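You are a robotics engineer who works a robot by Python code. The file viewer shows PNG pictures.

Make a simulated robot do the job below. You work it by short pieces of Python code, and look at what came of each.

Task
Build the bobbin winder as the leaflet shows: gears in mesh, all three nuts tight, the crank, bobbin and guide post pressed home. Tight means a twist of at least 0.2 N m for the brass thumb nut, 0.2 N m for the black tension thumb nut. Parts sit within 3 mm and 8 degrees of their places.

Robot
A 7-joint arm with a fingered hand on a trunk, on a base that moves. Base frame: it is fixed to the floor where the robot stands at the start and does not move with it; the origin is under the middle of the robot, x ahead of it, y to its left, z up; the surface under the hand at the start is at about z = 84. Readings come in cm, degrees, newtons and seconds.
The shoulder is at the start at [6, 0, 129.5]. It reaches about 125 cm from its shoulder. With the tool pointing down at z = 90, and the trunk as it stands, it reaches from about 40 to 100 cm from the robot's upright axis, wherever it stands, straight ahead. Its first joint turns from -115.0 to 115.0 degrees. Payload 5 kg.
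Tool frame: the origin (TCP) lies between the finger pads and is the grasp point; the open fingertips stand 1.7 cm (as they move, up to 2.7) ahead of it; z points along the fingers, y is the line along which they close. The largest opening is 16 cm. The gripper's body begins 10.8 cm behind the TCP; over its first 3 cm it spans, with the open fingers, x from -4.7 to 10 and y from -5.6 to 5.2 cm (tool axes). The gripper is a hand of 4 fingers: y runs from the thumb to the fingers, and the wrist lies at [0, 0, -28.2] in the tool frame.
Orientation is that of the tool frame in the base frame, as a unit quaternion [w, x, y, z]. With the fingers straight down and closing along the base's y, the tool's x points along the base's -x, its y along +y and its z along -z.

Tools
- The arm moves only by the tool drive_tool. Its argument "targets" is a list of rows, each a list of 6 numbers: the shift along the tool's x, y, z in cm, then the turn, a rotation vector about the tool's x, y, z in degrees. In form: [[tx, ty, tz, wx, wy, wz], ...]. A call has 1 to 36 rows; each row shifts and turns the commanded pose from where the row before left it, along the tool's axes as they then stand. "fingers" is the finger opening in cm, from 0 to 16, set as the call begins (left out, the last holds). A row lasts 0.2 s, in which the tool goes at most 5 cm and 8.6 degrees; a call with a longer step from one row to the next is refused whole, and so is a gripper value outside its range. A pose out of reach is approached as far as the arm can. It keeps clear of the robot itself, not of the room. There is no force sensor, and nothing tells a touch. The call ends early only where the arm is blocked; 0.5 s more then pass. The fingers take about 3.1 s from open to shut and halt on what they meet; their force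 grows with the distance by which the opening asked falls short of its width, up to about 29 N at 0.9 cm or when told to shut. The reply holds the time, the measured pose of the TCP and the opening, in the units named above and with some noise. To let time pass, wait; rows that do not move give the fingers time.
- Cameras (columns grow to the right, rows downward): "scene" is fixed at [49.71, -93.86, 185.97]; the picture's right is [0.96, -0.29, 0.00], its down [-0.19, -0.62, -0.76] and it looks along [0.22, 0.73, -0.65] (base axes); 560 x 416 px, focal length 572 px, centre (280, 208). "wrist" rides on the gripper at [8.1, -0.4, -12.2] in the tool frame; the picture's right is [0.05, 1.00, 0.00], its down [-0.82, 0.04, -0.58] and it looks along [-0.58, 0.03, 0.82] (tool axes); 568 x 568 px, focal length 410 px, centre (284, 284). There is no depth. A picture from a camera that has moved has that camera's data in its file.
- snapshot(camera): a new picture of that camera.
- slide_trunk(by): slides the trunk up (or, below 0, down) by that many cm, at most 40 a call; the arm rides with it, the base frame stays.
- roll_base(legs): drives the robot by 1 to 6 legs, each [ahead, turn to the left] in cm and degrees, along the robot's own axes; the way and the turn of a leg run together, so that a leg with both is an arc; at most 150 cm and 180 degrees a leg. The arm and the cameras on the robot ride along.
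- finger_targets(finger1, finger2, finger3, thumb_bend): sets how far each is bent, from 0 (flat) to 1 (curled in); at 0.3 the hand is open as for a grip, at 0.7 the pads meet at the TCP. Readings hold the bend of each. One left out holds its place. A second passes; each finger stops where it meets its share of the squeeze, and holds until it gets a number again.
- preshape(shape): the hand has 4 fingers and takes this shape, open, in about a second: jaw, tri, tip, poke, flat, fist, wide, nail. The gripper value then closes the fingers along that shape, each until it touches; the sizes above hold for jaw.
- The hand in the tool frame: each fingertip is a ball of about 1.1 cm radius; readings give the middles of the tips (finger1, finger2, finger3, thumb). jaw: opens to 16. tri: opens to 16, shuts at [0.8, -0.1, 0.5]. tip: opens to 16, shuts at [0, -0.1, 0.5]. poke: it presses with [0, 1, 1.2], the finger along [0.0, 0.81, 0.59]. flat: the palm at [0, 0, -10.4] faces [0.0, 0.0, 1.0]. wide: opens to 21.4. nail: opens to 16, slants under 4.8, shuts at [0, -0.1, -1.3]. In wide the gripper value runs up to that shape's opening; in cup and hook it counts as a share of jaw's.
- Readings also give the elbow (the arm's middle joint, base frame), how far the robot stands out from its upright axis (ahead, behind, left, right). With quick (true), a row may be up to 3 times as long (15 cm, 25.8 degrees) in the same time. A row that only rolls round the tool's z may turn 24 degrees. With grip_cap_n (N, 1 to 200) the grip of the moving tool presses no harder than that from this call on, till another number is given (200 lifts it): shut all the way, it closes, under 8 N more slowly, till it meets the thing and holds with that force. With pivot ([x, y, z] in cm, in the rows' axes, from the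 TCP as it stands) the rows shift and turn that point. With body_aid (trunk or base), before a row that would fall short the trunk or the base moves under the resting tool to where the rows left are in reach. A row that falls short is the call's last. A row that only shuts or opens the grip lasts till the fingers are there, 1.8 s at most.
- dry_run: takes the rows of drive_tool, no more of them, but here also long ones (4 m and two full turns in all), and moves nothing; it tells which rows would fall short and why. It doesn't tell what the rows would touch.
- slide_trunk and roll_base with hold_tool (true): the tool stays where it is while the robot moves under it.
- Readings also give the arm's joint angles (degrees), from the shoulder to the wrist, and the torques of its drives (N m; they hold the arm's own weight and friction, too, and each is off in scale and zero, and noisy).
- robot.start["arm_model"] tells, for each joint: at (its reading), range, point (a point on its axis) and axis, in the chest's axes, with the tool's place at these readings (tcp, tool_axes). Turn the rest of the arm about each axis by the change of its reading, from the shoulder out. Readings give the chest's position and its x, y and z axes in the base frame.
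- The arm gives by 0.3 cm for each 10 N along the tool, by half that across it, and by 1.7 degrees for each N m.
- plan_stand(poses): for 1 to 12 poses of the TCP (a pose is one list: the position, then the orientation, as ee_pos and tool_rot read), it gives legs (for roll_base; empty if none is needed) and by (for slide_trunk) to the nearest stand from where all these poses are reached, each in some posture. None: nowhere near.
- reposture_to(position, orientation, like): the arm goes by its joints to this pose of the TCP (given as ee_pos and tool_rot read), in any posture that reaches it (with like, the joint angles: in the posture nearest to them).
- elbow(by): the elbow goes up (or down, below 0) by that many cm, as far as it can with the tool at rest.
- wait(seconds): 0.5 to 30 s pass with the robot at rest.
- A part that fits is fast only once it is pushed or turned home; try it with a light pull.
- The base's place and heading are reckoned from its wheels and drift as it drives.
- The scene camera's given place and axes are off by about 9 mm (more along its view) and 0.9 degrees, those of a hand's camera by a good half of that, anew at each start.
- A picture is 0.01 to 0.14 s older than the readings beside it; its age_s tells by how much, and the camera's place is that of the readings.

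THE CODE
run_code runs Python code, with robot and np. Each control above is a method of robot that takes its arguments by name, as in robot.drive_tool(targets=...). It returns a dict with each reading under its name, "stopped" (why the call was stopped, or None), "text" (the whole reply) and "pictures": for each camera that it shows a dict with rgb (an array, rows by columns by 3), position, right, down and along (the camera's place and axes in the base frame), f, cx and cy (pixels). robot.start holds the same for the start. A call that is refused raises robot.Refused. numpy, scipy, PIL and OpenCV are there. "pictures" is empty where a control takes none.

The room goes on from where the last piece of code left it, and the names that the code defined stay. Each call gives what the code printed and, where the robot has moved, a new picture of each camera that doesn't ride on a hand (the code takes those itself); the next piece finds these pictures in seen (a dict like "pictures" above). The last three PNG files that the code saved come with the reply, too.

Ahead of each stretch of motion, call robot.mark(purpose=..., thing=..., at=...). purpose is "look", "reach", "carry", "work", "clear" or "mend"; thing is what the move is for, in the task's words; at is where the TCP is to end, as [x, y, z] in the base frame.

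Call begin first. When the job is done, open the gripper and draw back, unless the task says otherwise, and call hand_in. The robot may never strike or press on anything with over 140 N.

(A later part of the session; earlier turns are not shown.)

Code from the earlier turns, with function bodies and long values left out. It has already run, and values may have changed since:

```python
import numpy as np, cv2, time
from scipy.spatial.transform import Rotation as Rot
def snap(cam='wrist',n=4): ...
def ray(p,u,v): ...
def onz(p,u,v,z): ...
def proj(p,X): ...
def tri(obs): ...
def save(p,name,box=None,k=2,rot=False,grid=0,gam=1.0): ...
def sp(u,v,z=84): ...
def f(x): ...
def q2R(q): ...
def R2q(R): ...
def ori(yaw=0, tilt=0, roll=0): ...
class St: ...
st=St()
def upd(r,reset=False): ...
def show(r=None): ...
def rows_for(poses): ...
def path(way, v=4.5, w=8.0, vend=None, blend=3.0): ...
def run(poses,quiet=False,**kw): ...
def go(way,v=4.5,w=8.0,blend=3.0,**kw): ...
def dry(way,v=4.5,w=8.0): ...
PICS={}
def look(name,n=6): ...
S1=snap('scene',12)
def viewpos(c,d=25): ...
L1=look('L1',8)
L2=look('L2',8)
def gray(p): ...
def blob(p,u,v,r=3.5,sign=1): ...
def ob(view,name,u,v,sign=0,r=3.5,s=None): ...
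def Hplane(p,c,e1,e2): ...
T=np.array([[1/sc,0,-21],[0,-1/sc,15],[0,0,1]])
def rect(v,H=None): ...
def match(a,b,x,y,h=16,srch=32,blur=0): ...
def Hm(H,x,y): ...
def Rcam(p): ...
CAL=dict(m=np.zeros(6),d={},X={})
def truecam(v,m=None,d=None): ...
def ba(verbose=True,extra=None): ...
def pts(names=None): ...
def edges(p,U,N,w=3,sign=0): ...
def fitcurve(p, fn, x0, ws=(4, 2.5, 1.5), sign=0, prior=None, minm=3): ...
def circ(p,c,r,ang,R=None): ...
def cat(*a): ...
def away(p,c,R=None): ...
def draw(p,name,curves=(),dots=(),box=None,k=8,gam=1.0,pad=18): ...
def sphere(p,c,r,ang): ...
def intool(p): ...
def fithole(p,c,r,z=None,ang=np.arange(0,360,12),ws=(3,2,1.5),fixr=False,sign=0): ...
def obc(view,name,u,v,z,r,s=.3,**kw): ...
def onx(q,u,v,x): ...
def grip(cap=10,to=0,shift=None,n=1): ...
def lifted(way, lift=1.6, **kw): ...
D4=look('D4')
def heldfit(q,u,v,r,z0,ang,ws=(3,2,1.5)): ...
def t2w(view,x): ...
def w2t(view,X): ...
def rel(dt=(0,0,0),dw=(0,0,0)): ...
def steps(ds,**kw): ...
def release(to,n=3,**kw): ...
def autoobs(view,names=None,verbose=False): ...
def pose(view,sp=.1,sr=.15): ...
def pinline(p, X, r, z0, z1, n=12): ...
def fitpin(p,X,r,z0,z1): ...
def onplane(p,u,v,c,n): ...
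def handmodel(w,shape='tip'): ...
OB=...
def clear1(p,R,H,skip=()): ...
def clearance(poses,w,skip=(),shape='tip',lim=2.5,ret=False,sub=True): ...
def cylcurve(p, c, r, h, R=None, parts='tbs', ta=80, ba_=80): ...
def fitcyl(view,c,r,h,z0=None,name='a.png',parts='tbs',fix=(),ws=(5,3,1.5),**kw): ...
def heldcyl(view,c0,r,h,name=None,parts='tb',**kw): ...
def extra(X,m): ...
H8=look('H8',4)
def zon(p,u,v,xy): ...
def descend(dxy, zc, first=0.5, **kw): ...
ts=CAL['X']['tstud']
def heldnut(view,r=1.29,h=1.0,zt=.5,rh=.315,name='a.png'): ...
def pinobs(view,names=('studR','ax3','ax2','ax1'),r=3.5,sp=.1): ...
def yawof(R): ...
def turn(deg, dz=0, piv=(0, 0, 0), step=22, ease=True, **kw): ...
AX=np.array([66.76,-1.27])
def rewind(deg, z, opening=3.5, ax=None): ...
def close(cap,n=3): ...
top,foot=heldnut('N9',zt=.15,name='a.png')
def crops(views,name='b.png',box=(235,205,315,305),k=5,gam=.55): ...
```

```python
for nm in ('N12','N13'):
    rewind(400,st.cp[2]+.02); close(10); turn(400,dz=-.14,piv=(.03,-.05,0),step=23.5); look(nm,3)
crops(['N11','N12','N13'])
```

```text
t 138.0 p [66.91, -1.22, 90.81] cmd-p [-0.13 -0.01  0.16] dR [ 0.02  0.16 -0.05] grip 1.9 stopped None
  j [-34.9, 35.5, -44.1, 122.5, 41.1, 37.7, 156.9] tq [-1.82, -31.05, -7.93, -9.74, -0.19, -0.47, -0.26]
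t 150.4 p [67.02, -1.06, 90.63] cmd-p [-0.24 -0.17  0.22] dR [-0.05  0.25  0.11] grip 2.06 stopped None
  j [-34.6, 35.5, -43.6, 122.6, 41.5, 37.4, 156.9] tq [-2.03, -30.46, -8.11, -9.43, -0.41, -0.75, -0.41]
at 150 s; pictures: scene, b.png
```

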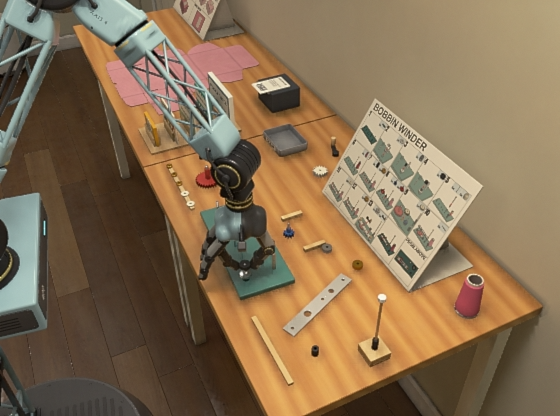

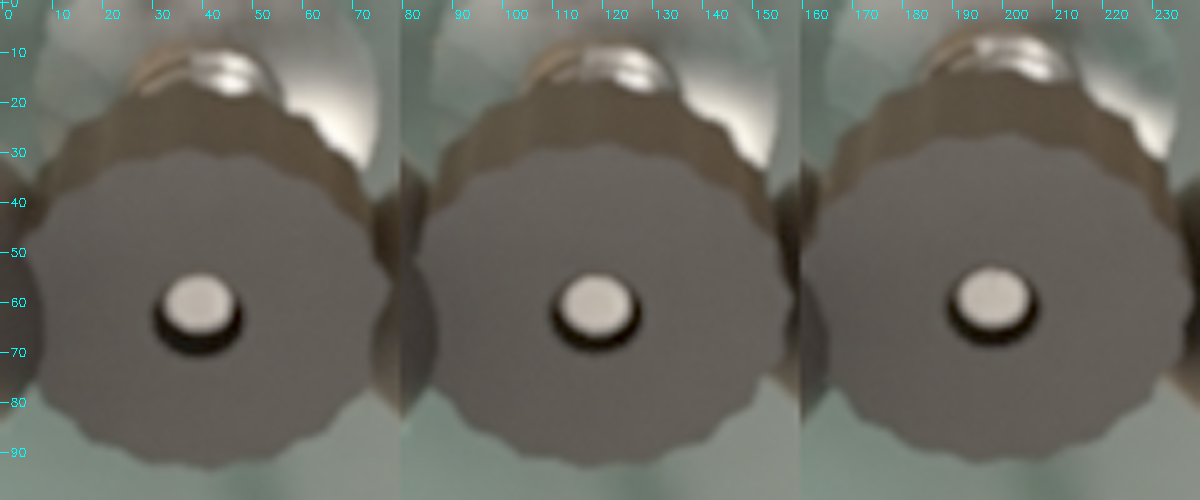

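```python
N13=look('N13b',10); pinobs('N13b'); 
for n,(u,v,sg) in {}.items(): pass
p=truecam('N13b')
top,foot=heldnut('N13b',zt=-.1,name=None); print(t2w('N13b',top),t2w('N13b',foot))
A=np.arange(0,360,6)
draw(p,'a.png',[circ(p,np.r_[ts[:2],z],r,A)[0] for z,r in ((87.72,1.4),(87.9,.66),(89.85,1.29),(90.85,1.29),(90.8,.22))],[],box=(225,170,325,305),k=9,gam=.6)
p=truecam('H11')
draw(p,'b.png',[circ(p,np.r_[ts[:2],z],r,A)[0] for z,r in ((87.72,1.4),(87.9,.66),(89.4,.66),(90.8,.22),(85.7,.9))],[],box=(215,245,315,390),k=8,gam=.6)
S=snap('scene',10); save(S,'c.png',(225,235,275,290),18,grid=10,gam=.7)
```

```text
pose N13b [ 0.05  0.03  0.08  0.09  0.01 -0.  ] res [-0.2, -0.5, 0.3, 0.7, -0.2, 0.3, 0.1, -0.2] tcp [66.92 -1.07 90.59] cmd [66.78 -1.23 90.85]
N13b hole [ 0.31 -0.09 -0.1 ] 0.221 top [ 0.41 -0.09 -0.38] lean deg [ 0.03 -0.45] foot [ 0.4  -0.09  0.62] res 0.37
[66.89 -1.49 90.97] [66.9  -1.48 89.97]
at 150 s; pictures: a.png, b.png, c.png
```

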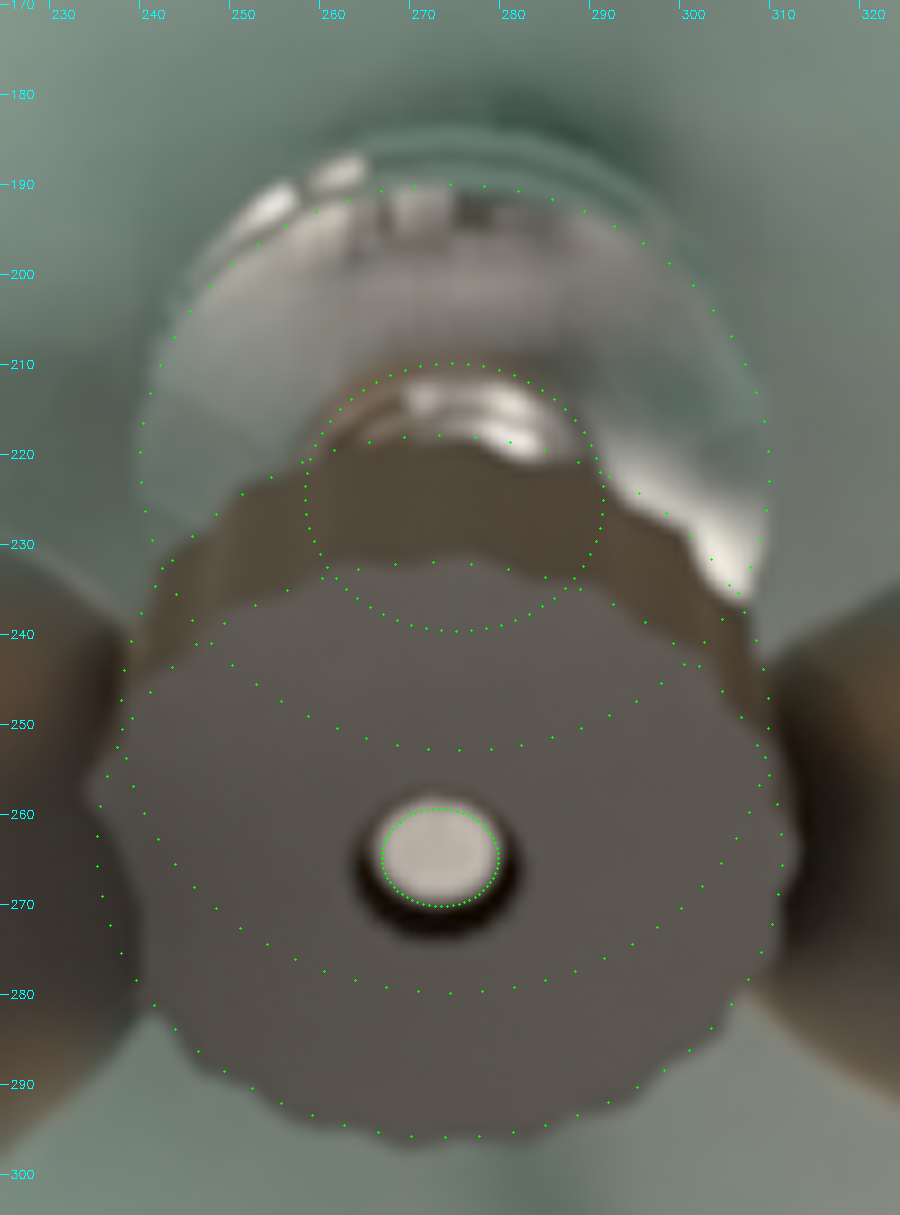

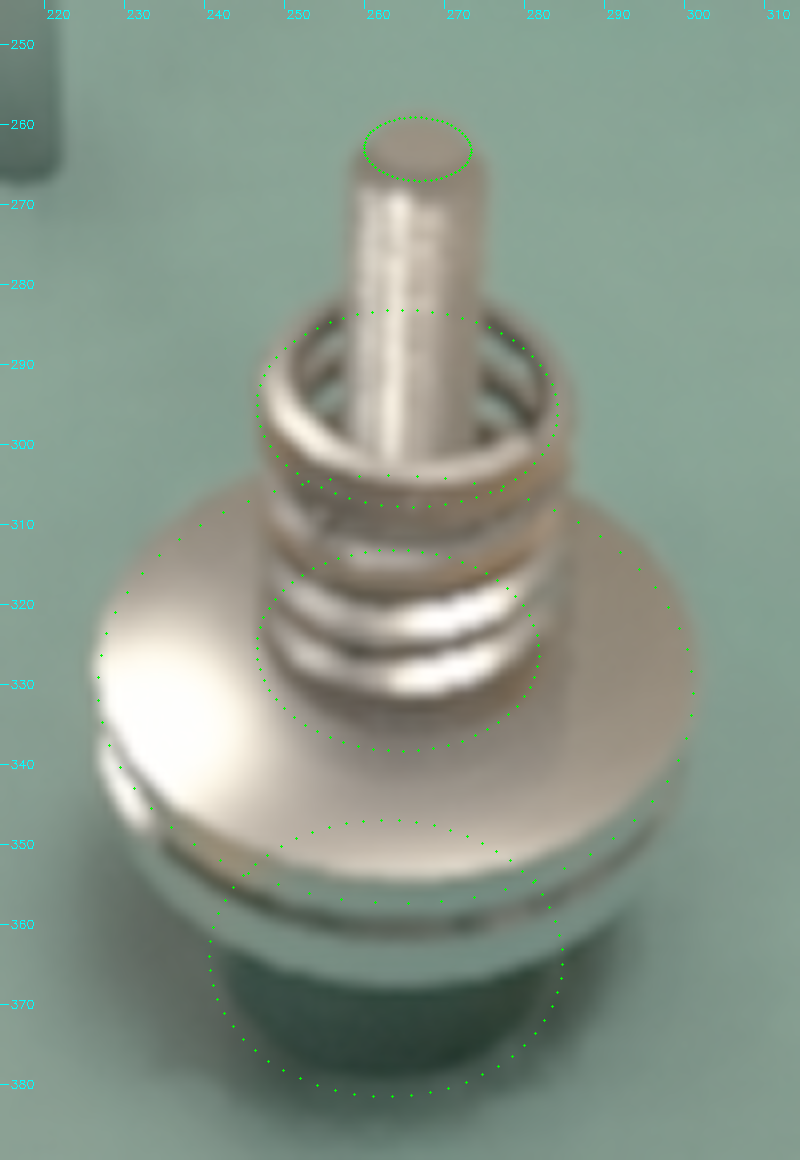

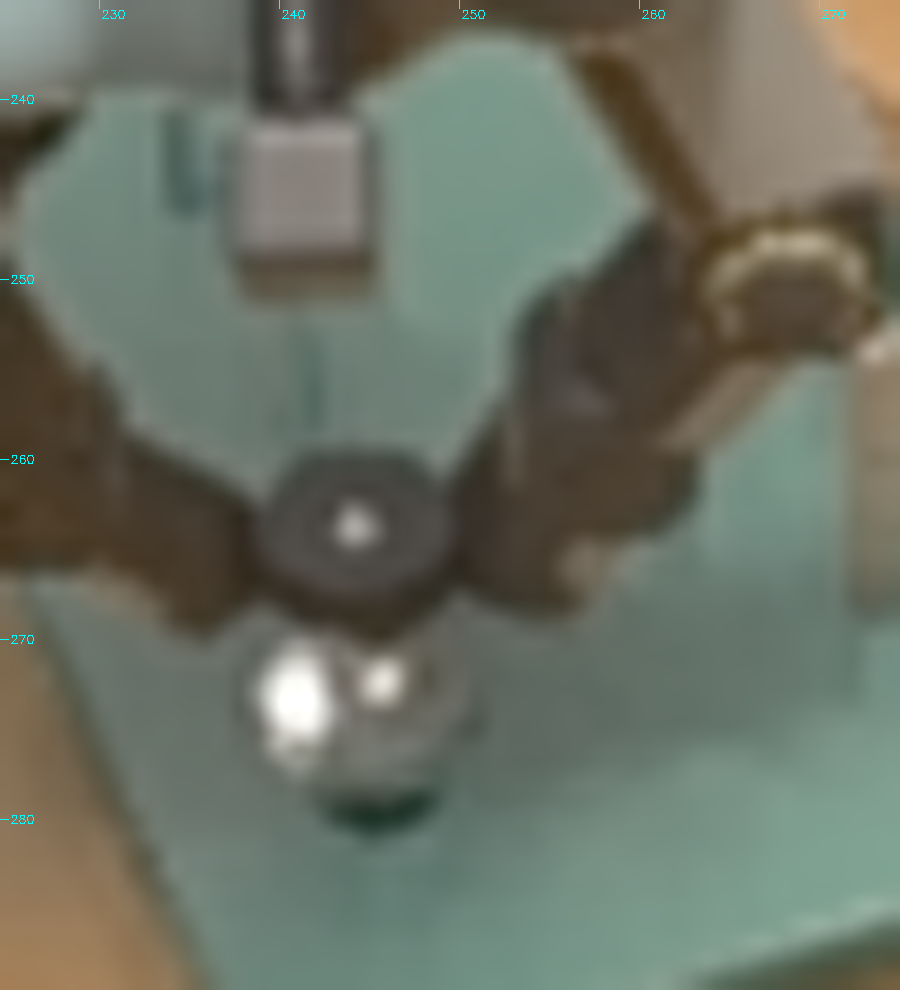

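```python
a=L2['rgb'][::-1,::-1]; b=L1['rgb'][::-1,::-1]
save(np.hstack([a[165:215,385:430],a[320:370,372:417],b[322:372,440:485],b[310:360,155:200]]),'a.png',k=8,gam=.9)
save(H8,'b.png',(280,100,320,135),20,gam=.5,grid=5)
save(H8,'c.png',(115,78,155,113),20,gam=.6,grid=5)
```

```text
at 150 s; pictures: a.png, b.png, c.png
```

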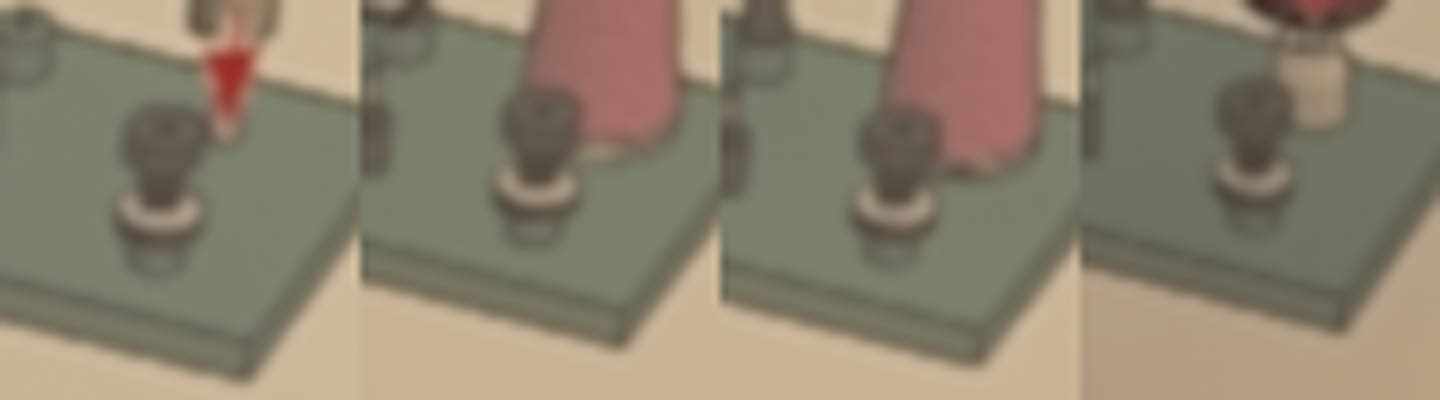

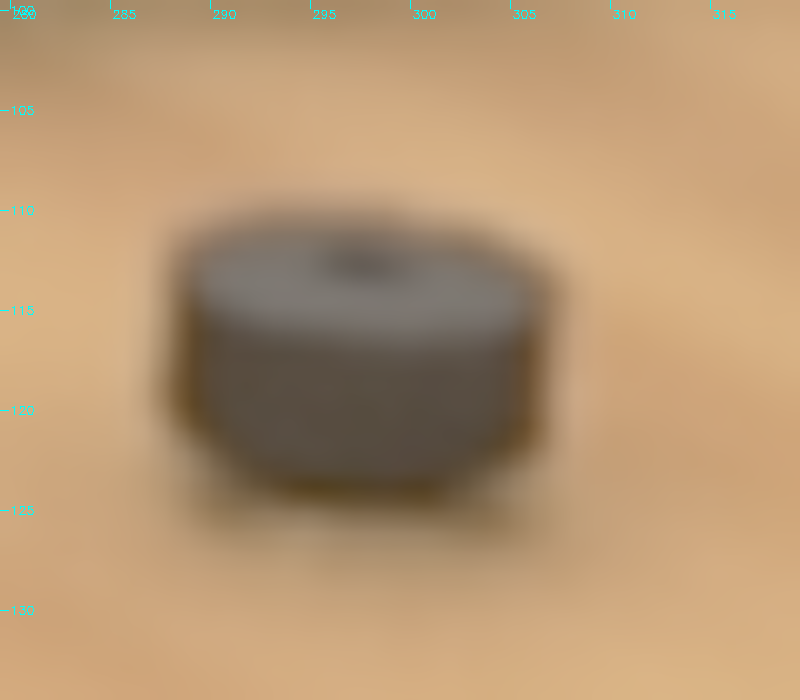

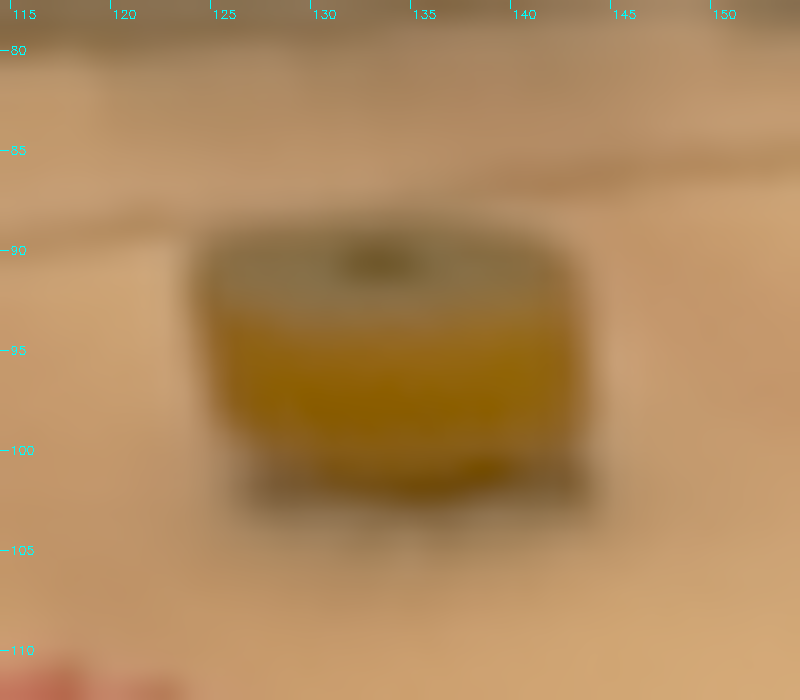

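```python
def tq7(n=3):
    v=[]
    for i in range(n): v.append(upd(robot.wait(seconds=.5))['joint torques'][6])
    return v
rewind(100,91.2,ax=[66.76,-1.33]); b0=st.r['joint torques'][6]; show()
look('N14',3); top,foot=heldnut('N14',zt=.05,name=None)
close(15,4); b1=st.r['joint torques'][6]
look('N15',3); T=[]
for i in range(3):
    turn(6,piv=(top[0],top[1],0),step=3,ease=False,quiet=True); T.append((st.r['joint torques'][6],round(float(np.degrees((st.cR*st.R.inv()).as_rotvec())[2]),2),st.r['grip_width'])); look(f'N16_{i}',3)
print(b0,b1,T); crops(['N15','N16_0','N16_1','N16_2'],k=4)
```

```text
Traceback (most recent call last):
  File "code70", line 6, in <module>
    rewind(100,91.2,ax=[66.76,-1.33]); b0=st.r['joint torques'][6]; show()
    ~~~~~~^^^^^^^^^^^^^^^^^^^^^^^^^^^
  File "code65", line 7, in rewind
    return run([(st.cp+(tgt-st.cp)*min(1,t*3),Rot.from_euler('z',deg*t,degrees=True)*st.cR) for t in f],quiet=True)
  File "code4", line 56, in run
    r=robot.drive_tool(targets=rows_for(ch),**kw)
Refused: row 2 steps farther than a row can; nothing moved
at 152 s; pictures: scene
```

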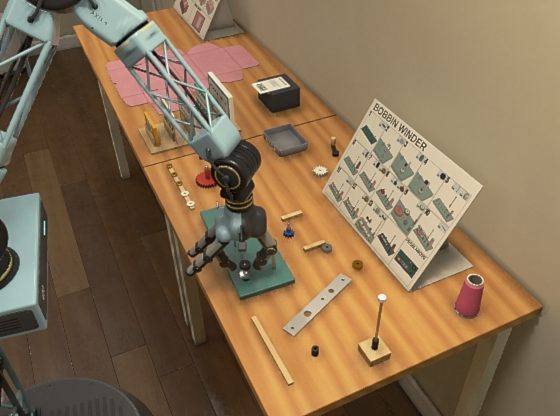

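```python
go([([66.76,-1.33,91.2],Rot.from_euler('z',36,degrees=True)*st.cR)]); b0=st.r['joint torques'][6]
look('N14',3); top,foot=heldnut('N14',zt=.05,name=None)
close(15,4); b1=st.r['joint torques'][6]
look('N15',3); T=[]
for i in range(3):
    turn(6,piv=(top[0],top[1],0),step=3,ease=False,quiet=True); T.append((st.r['joint torques'][6],round(float(np.degrees((st.cR*st.R.inv()).as_rotvec())[2]),2),st.r['grip_width'])); look(f'N16_{i}',3)
print(b0,b1,T); crops(['N15','N16_0','N16_1','N16_2'],k=4)
```

```text
t 154.0 p [66.93, -1.29, 90.97] cmd-p [-0.17 -0.04  0.23] dR [-0.09  0.06 -0.03] grip 3.6 stopped None
  j [-28.1, 32.2, -35.6, 122.6, 33.0, 34.7, 127.9] tq [-3.84, -32.16, -4.42, -9.51, -0.02, -0.21, -0.56]
N14 hole [ 0.2  -0.03  0.05] 0.222 top [ 0.2  -0.02 -0.07] lean deg [-0.14 -0.1 ] foot [ 0.2  -0.02  0.93] res 0.43
-0.56 -0.53 [(-0.66, -0.11, 2.07), (-0.46, -0.17, 2.08), (-0.46, 0.0, 2.05)]
at 158 s; pictures: scene, b.png
```

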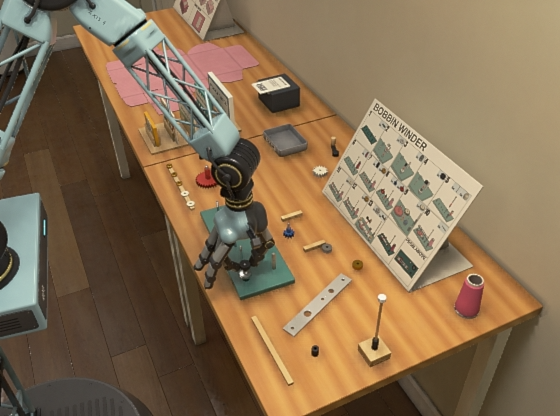

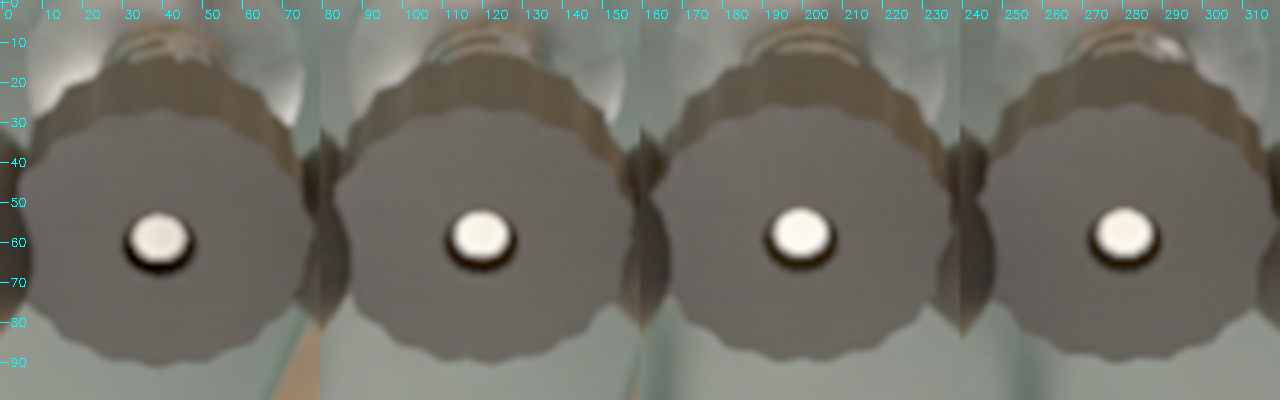

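```python
def flute(view,r=1.29,n=16,zt=0.0):
    import io,contextlib
    with contextlib.redirect_stdout(io.StringIO()): top,foot=heldnut(view,r=r,zt=zt,name=None)
    q=intool(PICS[view]); ang=np.r_[np.arange(-55,56,1.5),180+np.arange(-58,59,1.5)]
    U,N=circ(q,top,r,ang); E,m=edges(q,U,N,2.5); P=np.array([onz(q,u,v,top[2]) for u,v in E])-top
    a=np.arctan2(P[:,1],P[:,0]); rr=np.hypot(P[:,0],P[:,1])
    out=[]
    for nn in ([n] if n else range(10,30)):
        A=np.c_[np.cos(nn*a),np.sin(nn*a),np.ones_like(a),np.cos(a),np.sin(a)]; c=np.linalg.lstsq(A,rr,rcond=None)[0]; out.append((np.hypot(c[0],c[1]),nn,np.degrees(np.arctan2(c[1],c[0]))/nn))
    amp,nn,ph=max(out); per=360/nn
    # phase about tool z (clockwise from above); world phase = tool phase - yaw
    return dict(n=nn,amp=round(amp,3),tool=round(ph%per,1),world=round((ph-yawof(PICS[view]['cR']))%per,1),top=top)
for v in ('N12','N13','N14','N15','N16_0','N16_1','N16_2'): print(v,flute(v,n=0),round(yawof(PICS[v]['cR']),1))
```

```text
N12 {'n': 18, 'amp': np.float64(0.024), 'tool': np.float64(1.2), 'world': np.float64(6.2), 'top': array([ 0.24, -0.07, -0.21])} 75.0
N13 {'n': 18, 'amp': np.float64(0.024), 'tool': np.float64(2.7), 'world': np.float64(7.7), 'top': array([ 0.41, -0.09, -0.39])} 75.0
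N14 {'n': 18, 'amp': np.float64(0.022), 'tool': np.float64(18.6), 'world': np.float64(7.6), 'top': array([ 0.2 , -0.02, -0.07])} 111.0
N15 {'n': 18, 'amp': np.float64(0.022), 'tool': np.float64(18.8), 'world': np.float64(7.8), 'top': array([ 0.22, -0.04, -0.08])} 111.0
N16_0 {'n': 18, 'amp': np.float64(0.023), 'tool': np.float64(12.8), 'world': np.float64(7.8), 'top': array([ 0.28, -0.03, -0.13])} 105.0
N16_1 {'n': 18, 'amp': np.float64(0.023), 'tool': np.float64(7.3), 'world': np.float64(8.3), 'top': array([ 0.3 , -0.03, -0.13])} 99.0
N16_2 {'n': 18, 'amp': np.float64(0.024), 'tool': np.float64(1.6), 'world': np.float64(8.6), 'top': array([ 0.3 , -0.  , -0.12])} 93.0
at 158 s; pictures: none, as the robot has not moved
```

```python
print(st.r['fingertips'],st.r['bend'])
close(29,4); print(st.r['joint torques'][6],st.r['grip_width'],st.r['fingertips'])
turn(16,piv=(.25,0,0),step=8,ease=False); T=[st.r['joint torques'][6]]+tq7(2); print(T,st.r['fingertips'])
look('N17',3); print(flute('N17',n=18)); crops(['N16_2','N17'])
```

```text
[[3.0, 9.41, 0.5], [0.02, 1.96, 0.59], [-2.99, 10.02, 0.33], [0.01, -2.19, 0.44]] [0.27, 0.66, 0.19, 0.65]
-0.46 1.98 [[3.0, 9.53, 0.36], [-0.04, 1.89, 0.56], [-2.98, 10.59, -0.01], [0.01, -2.19, 0.44]]
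t 159.9 p [67.05, -1.32, 90.93] cmd-p [-0.16  0.    0.27] dR [ 0.07 -0.09 -0.25] grip 1.98 stopped None
  j [-34.4, 35.3, -43.7, 122.3, 40.5, 37.9, 155.1] tq [-3.29, -31.67, -6.82, -10.28, 0.2, -0.32, -0.3]
[-0.3, -0.36, -0.2] [[3.02, 9.38, 0.43], [-0.04, 1.89, 0.56], [-3.04, 10.69, -0.14], [0.04, -2.11, 0.24]]
{'n': 18, 'amp': np.float64(0.024), 'tool': np.float64(8.9), 'world': np.float64(11.9), 'top': array([ 0.09, -0.03, -0.1 ])}
at 161 s; pictures: scene, b.png
```

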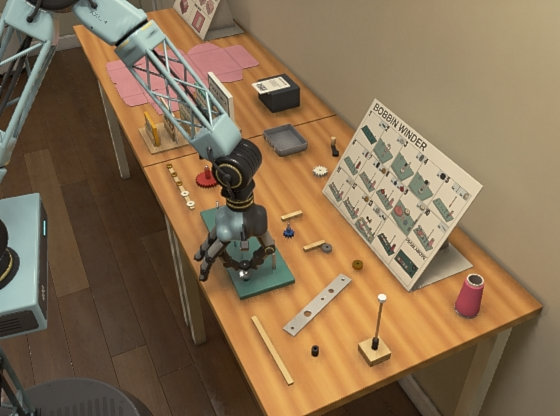

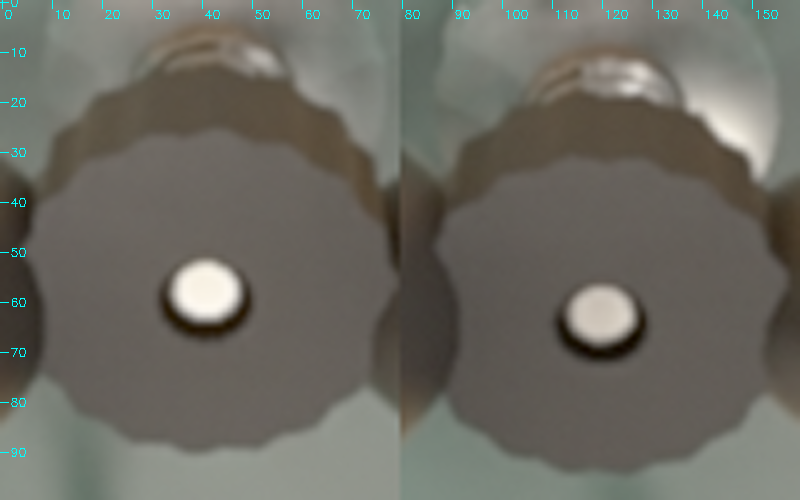

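```python
OB['tnut']=(ts[0],ts[1],1.32,90.9)
robot.mark(purpose='clear',thing='black tension thumb nut',at=[66.9,-1.4,96])
run([(st.cp.copy(),st.cR)]*2,fingers=4.3,grip_cap_n=10,quiet=True)
wa=CAL['X']['white']
way=[(st.cp+[0,0,5],None),([73,20,98],ori(-215)),([wa[0],wa[1],96],ori(-150)),([wa[0]-.15,wa[1]+.2,90.3],None)]
clearance(path(way)[2:],4.3,lim=2); dry(way)
robot.mark(purpose='reach',thing='cone adapter',at=[wa[0],wa[1],86.1])
go(way)
W1=look('W1'); save(W1,'a.png',k=2,grid=50)
```

```text
clear 19 [('white', 1.93, 'ftip', 18)]
21 every row is in reach
fingertips at the last pose, as now bent (base frame): [[88.5, 35.0, 91.5], [81.3, 41.5, 89.5], [83.2, 32.1, 91.5], [78.0, 47.2, 89.6]]
t 167.6 p [79.84, 44.41, 90.06] cmd-p [-0.34 -0.07  0.24] dR [-0.09  0.33  0.09] grip 4.4 stopped None
  j [-41.4, 50.5, -12.5, 78.3, 12.1, 52.3, 85.9] tq [-5.46, -49.11, -1.6, -13.94, -0.06, -0.19, -0.62]
at 168 s; pictures: scene, a.png
```

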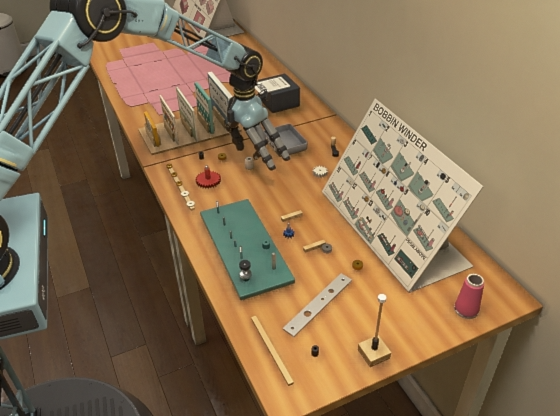

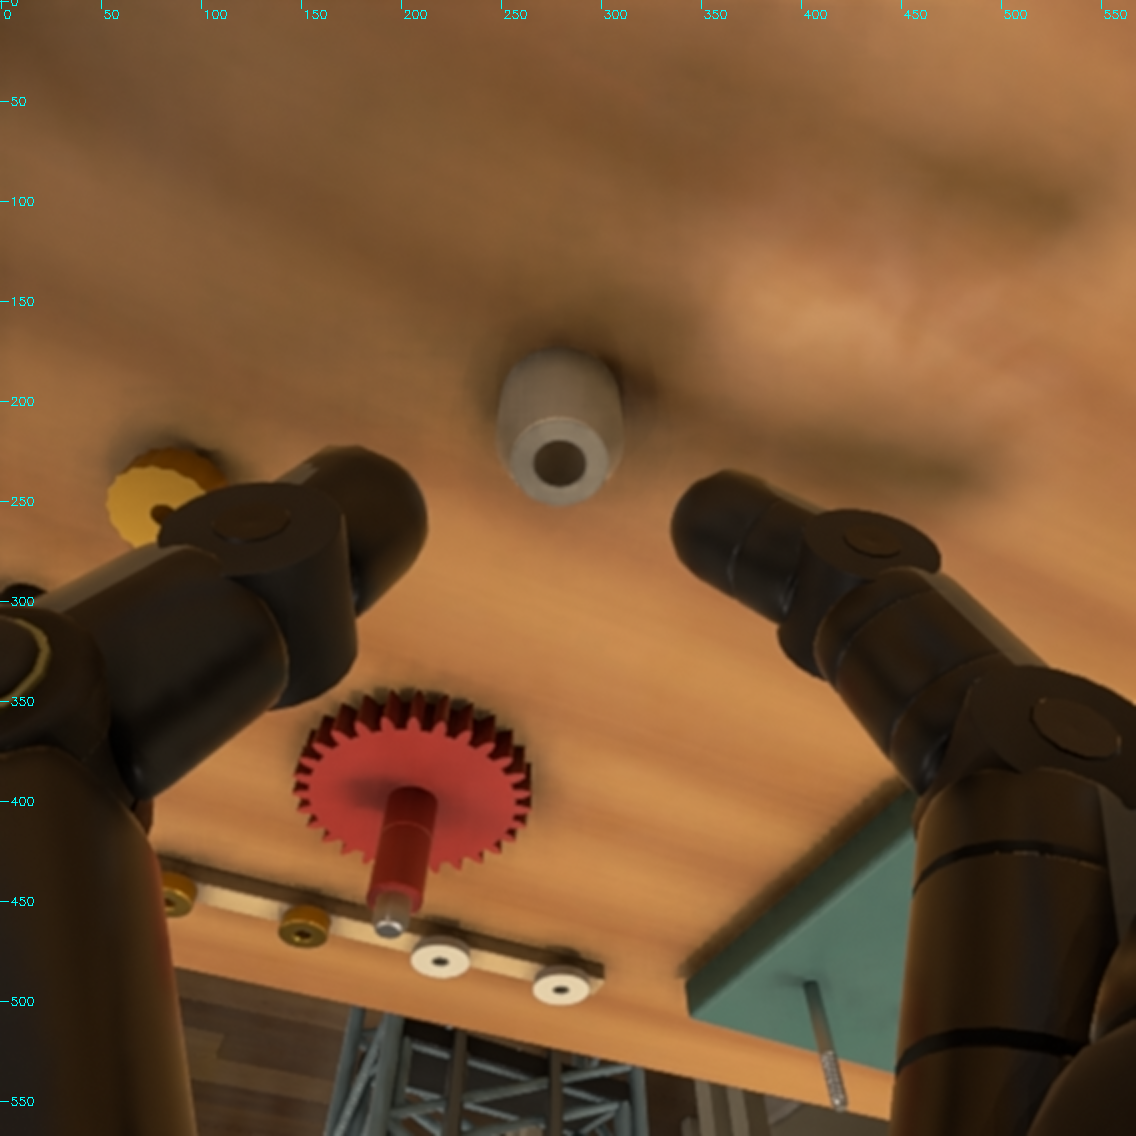

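```python
obc('W1','white',279.5,231.3,87.1,.5)
ob('W1','red',194.3,465,s=.6);ob('W1','ww1',280.3,494.5,-1,s=.5);ob('W1','ww2',220,480.3,-1,s=.5);ob('W1','studL',420.5,552.5,s=.8);ob('W1','bw1',152,467.8,s=.8)
ba(False,extra); pts(['white','red','ww1','ww2','bw1']); print(CAL['d']['W1'],CAL['m'])
wa=CAL['X']['white']; p=truecam('W1')
print('foot z',[zon(p,279.8,173.3,wa+r_*(p['position']-wa)*[1,1,0]/np.linalg.norm((p['position']-wa)[:2])) for r_ in (1.3,)])
d=wa-t2w('W1',[0,0,.5]); print(d)
descend(d*.8,86.35)
W2=look('W2'); q=intool(W2); C,rr,E,res=fithole(q,onz(q,275,288,-1.0),.5,ws=(6,3,1.5)); print(C,rr,res,proj(q,C))
draw(W2,'a.png',[],[E],box=(190,200,360,340),k=6,gam=.7)
```

```text
W1 white [279.44 231.51] [79.67 44.36 87.1 ] r 0.531 res 0.04
white [79.66 44.25 87.02] [0.04 0.04 0.06]
red [66.33 41.17 89.48] [0.04 0.04 0.05]
ww1 [59.42 31.21 85.25] [0.03 0.04 0.05]
ww2 [58.67 36.15 85.25] [0.04 0.04 0.05]
bw1 [57.89 41.27 85.46] [0.06 0.06 0.08]
[ 0.03 -0.07  0.   -0.01  0.01 -0.01] [ 0.26  0.04  0.33 -0.1   0.2  -0.04]
foot z [np.float64(83.85618540580433)]
[ 0.01 -0.17 -2.48]
t 169.3 p [79.84, 43.99, 86.05] cmd-p [-0.33  0.22  0.3 ] dR [-0.06  0.22  0.09] grip 4.4 stopped None
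  j [-40.9, 53.1, -11.9, 78.9, 12.6, 49.1, 85.3] tq [-3.98, -48.95, -2.09, -13.71, -0.17, -0.24, -0.55]
[ 0.12 -0.12 -1.  ] 0.5372766520981318 0.06348523014676849 [271.11 283.36]
at 169 s; pictures: scene, a.png
```

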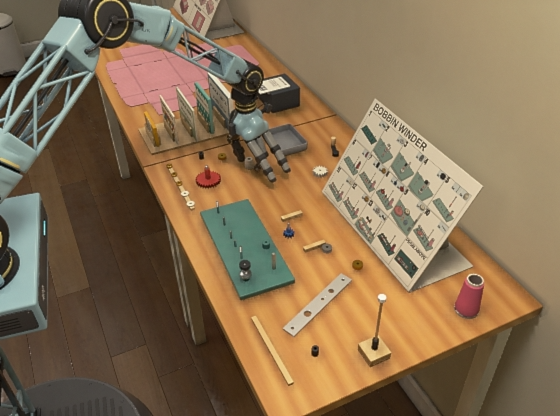

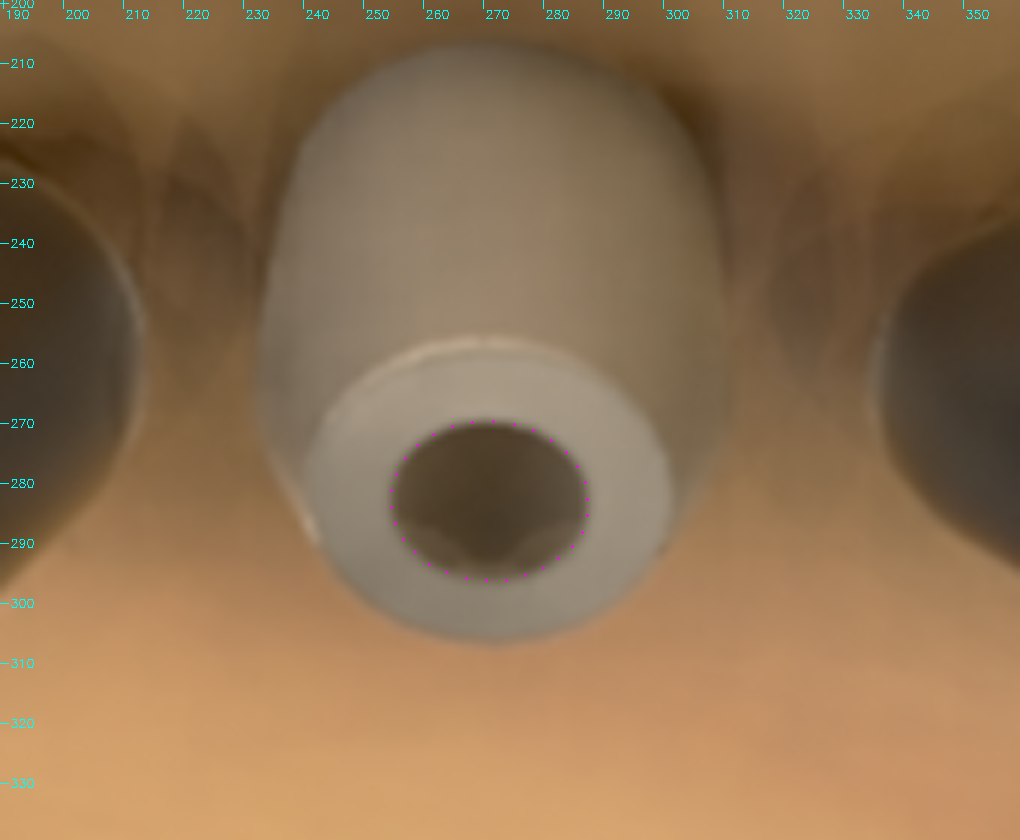

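```python
def adfn(q,x,rf,h):
    R=Rot.from_rotvec([x[3],x[4],0]); c=np.array(x[:3]); ax=R.apply([0,0,1.])
    return cat(circ(q,c,.537,np.arange(0,360,12),R),circ(q,c,1.0,180+np.arange(-70,71,7),R),circ(q,c+ax*h,rf,np.arange(-64,65,4),R))
x,E,res=fitcurve(q,lambda x:adfn(q,[x[0],x[1],-1.0,0,0],x[2],x[3]),[.12,-.12,1.35,2.85],ws=(3,2,1.5),minm=1); print(x,res); AD=(x[2],x[3])
steps([st.cR.apply([.06,-.03,0])]+[[0,0,0]]*4,fingers=0,grip_cap_n=10)
cpn=CAL['X']['conepin']; del OB['white']
way=[([79,41,96],None),([cpn[0]+.3,cpn[1]+2,98],None),([cpn[0]-.15,cpn[1]+.1,94],None)]
clearance(path(way),2.4,lim=1.5,skip=['table']); clearance([(np.r_[cpn[:2],87.5],st.cR)],4,lim=2.5)
robot.mark(purpose='carry',thing='cone adapter',at=[cpn[0],cpn[1],87.6])
lifted(way)
W3=look('W3'); save(W3,'a.png',k=2,grid=50)
```

```text
[ 0.12 -0.12  1.41  2.86] 0.10144271329880841
t 171.6 p [79.77, 44.21, 85.95] cmd-p [-0.23  0.06  0.4 ] dR [-0.06  0.22  0.09] grip 2.28 stopped None
  j [-40.9, 53.2, -11.9, 78.7, 12.6, 49.2, 85.4] tq [-3.02, -50.13, -2.07, -14.1, -0.11, -0.22, -0.59]
clear 14 []
clear 1 [('plate', 0.18, 'ttip', 0), ('conepin', 1.43, 'ftip', 0), ('table', 1.58, 'ttip', 0), ('studR', 2.3, 'thumb', 0), ('socket', 2.46, 'ttip', 0)]
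t 175.1 p [74.17, -0.1, 93.85] cmd-p [-0.12  0.05  0.15] dR [ 0.11  0.03 -0.02] grip 2.28 stopped None
  j [-11.8, 31.0, -14.8, 111.4, 12.0, 39.0, 49.6] tq [-4.53, -35.81, -2.3, -11.46, -0.05, -0.32, -0.65]
at 175 s; pictures: scene, a.png
```

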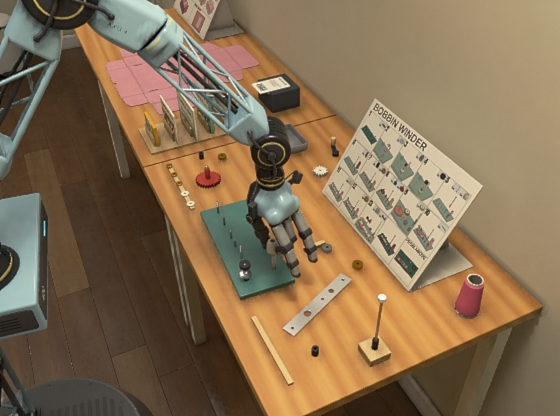

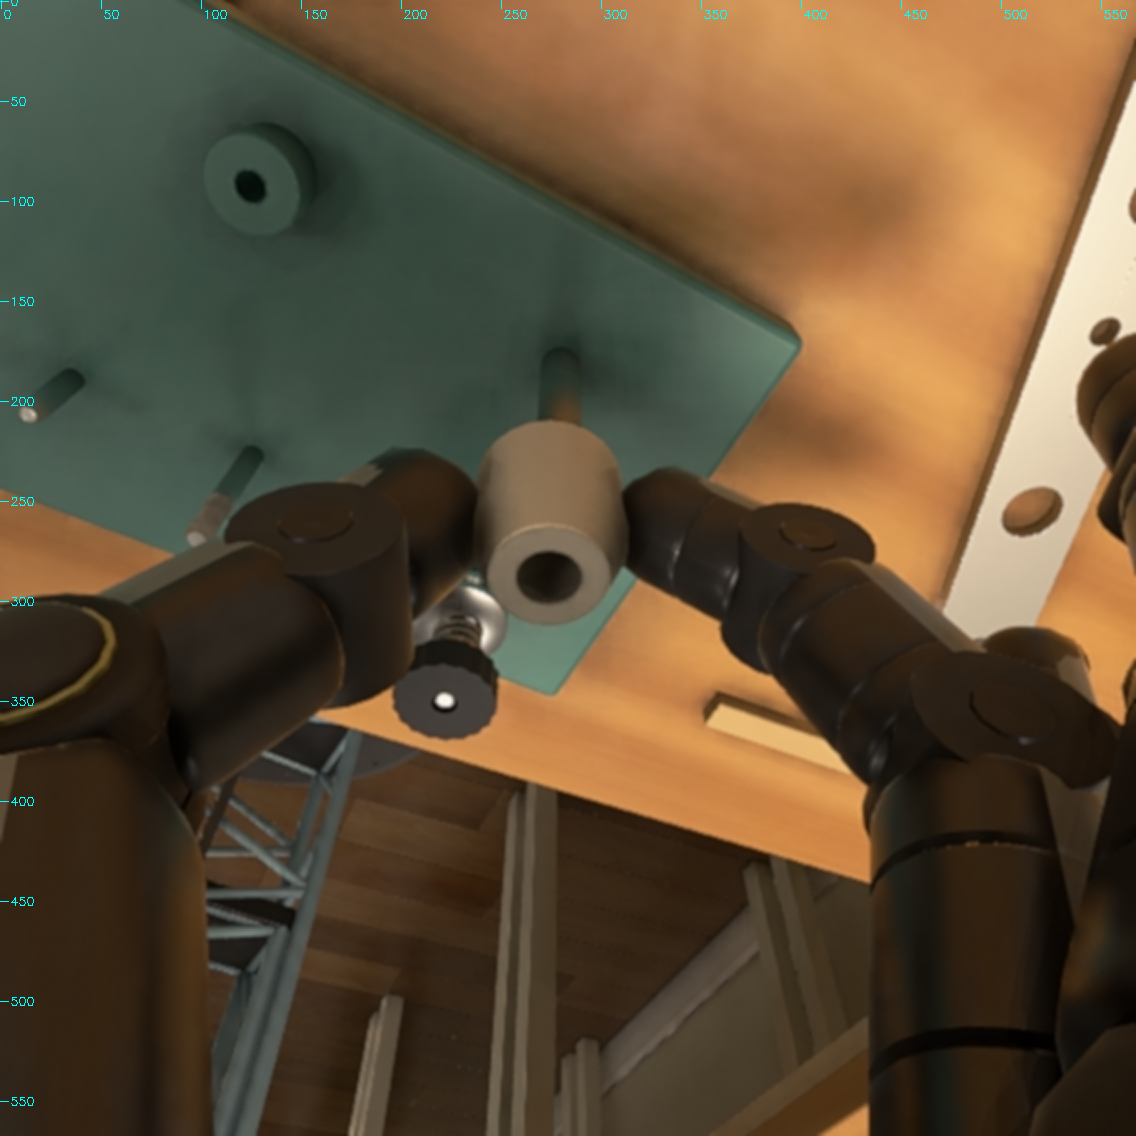

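```python
autoobs('W3'); ob('W3','tstud',222,350.3,1,r=5,s=.4); ob('W3','ax3',13.7,207.3,1,r=4,s=.6); pose('W3')
q=intool(W3); x,E,res=fitcurve(q,lambda x:adfn(q,x,*AD),[*onz(q,274.3,288.7,-1.05),0,0],ws=(4,2,1.5),minm=1,prior=lambda x:[(x[2]+1.07)/.1])
foot=x[:3]+Rot.from_rotvec([x[3],x[4],0]).apply([0,0,AD[1]]); print(x[:3],np.degrees(x[3:]),foot,res); draw(q,'a.png',[adfn(q,x,*AD)[0]],[E],k=7)
cp2,_=fitpin(truecam('W3'),cpn,.5,86.3,88.5); Fw=t2w('W3',foot); print(Fw,t2w('W3',x[:3]),cp2)
```

```text
auto W3 [('socket', [-0.6, -0.0]), ('plBig', [-1.1, -1.0]), ('plId', [-1.5, -0.9])]
pose W3 [ 0.02 -0.04  0.06 -0.02 -0.03 -0.07] res [-0.3, -0.1, -0.0, 0.2, 0.0, 0.1, 0.6, -0.3, -0.1, 0.1] tcp [74.09 -0.07 93.81] cmd [74.05 -0.05 94.  ]
[ 0.01 -0.02 -1.13] [0.84 1.04] [ 0.06 -0.06  1.73] 0.14542788941532775
pin lateral [ 0.01 -0.01  0.  ] r 0.501 res 0.15
[74.12  0.01 92.08] [74.09 -0.05 94.94] [74.21 -0.16 90.74]
at 175 s; pictures: a.png
```

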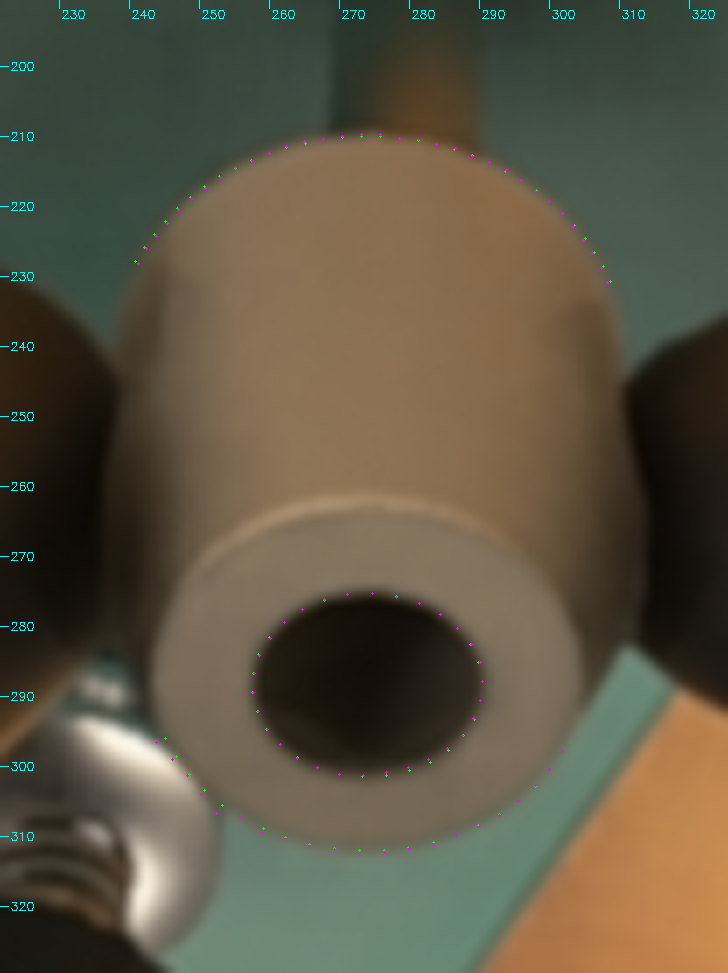

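```python
d=(cp2-Fw)*[1,1,0]
steps([d*.7+[0,0,-.3],[0,0,-.5],[0,0,-.4],[0,0,-.3],[0,0,-.3],[0,0,-.3],[0,0,-.4]])
W4=look('W4',3); q=intool(W4); x2,E,res=fitcurve(q,lambda x:adfn(q,x,*AD),x,ws=(4,2,1.5),minm=1,prior=lambda x:[(x[2]+1.1)/.2]); print(x2[:3],np.degrees(x2[3:]),res)
if abs(x2[2]-x[2])<.15 and st.cp[2]-st.p[2]>-.05:
    go([([*st.cp[:2],st.cp[2]-(Fw[2]-2.5-85.72)],None)],v=1.2)
    W5=look('W5',3); save(W5,'a.png',(190,170,360,380),5,gam=.7)
```

```text
t 176.7 p [74.29, -0.12, 91.31] cmd-p [-0.18 -0.04  0.19] dR [ 0.19  0.17 -0.02] grip 2.28 stopped None
  j [-11.2, 33.2, -14.2, 111.8, 12.8, 36.4, 48.9] tq [-3.49, -36.6, -1.16, -10.47, -0.07, -0.13, -0.53]
[-0.02 -0.02 -1.13] [0.75 2.42] 0.19873135510300366
t 177.9 p [74.38, -0.22, 87.7] cmd-p [-0.27  0.06 -0.06] dR [ 0.19  0.17 -0.02] grip 2.25 stopped None
  j [-10.3, 36.5, -13.0, 111.9, 13.9, 33.0, 47.9] tq [-3.12, -32.6, -0.78, -9.59, 0.02, -0.64, -0.51]
at 178 s; pictures: scene, a.png
```

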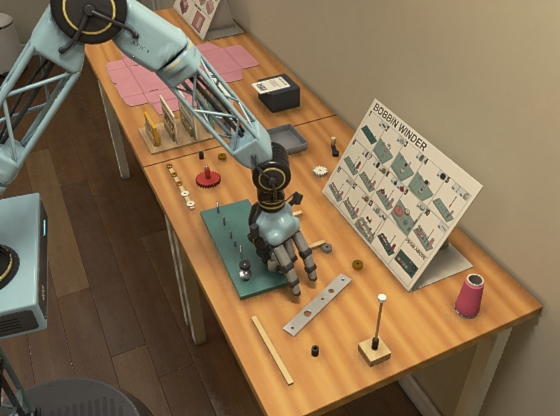

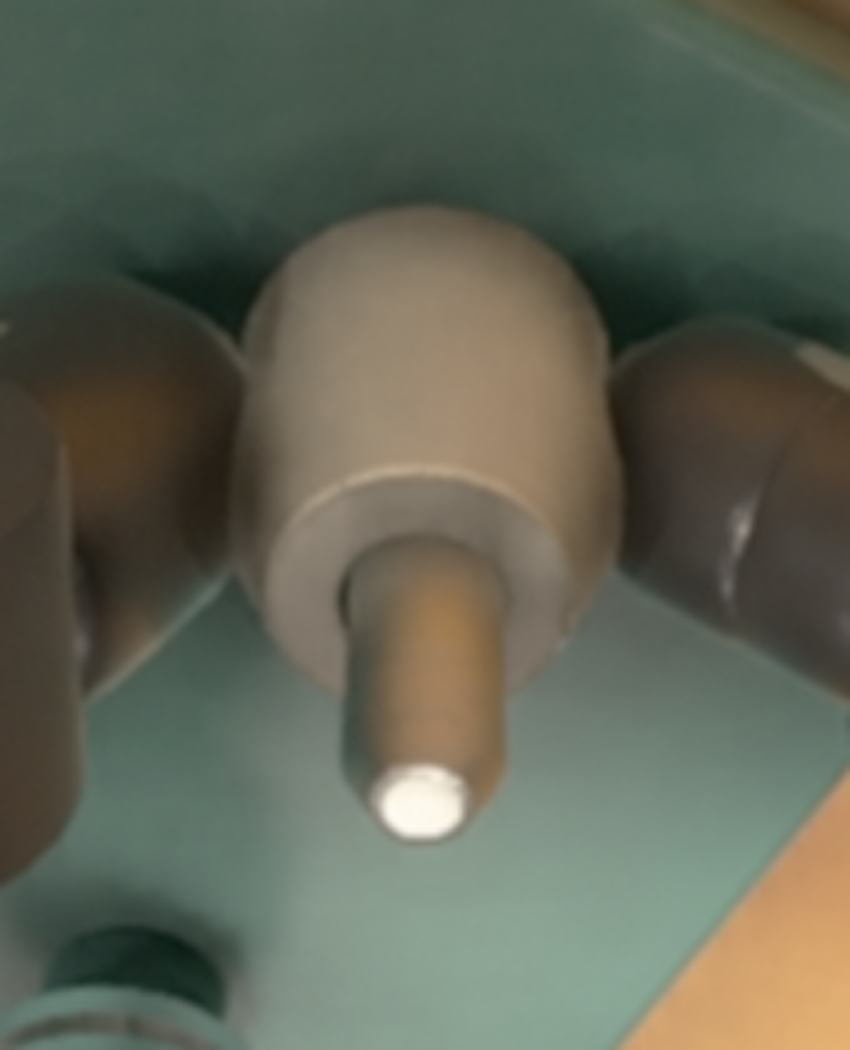

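```python
robot.mark(purpose='clear',thing='cone adapter',at=[74.2,-.2,95])
run([(st.cp+[0,0,.1],st.cR)]*2,fingers=4.2,quiet=True)
W6=look('W6',4); ob('W6','conepin',274.3,330,1,r=11,s=.4); autoobs('W6'); pose('W6')
p=truecam('W6'); A=np.arange(0,360,6)
draw(p,'a.png',[circ(p,np.r_[cpn[:2],z],r,A)[0] for z,r in ((85.7,1.41),(88.56,1.0),(90.76,.27))],[],box=(220,190,330,350),k=6,gam=.7)
# guide post from the pictures so far
save(S1,'b.png',(355,285,400,370),12,grid=10)
save(D4,'c.png',(230,460,330,568),8,grid=10)
```

```text
blob moved W6 conepin 274.3 330 273.22724051245245 333.26279952403735
auto W6 [('socket', [-2.9, -4.0])]
pose W6 [-0.13 -0.08 -0.02 -0.18 -0.08 -0.21] res [-0.3, 0.3, 0.2, -0.2] tcp [74.24 -0.13 87.63] cmd [74.11 -0.16 87.74]
at 179 s; pictures: scene, a.png, b.png, c.png
```

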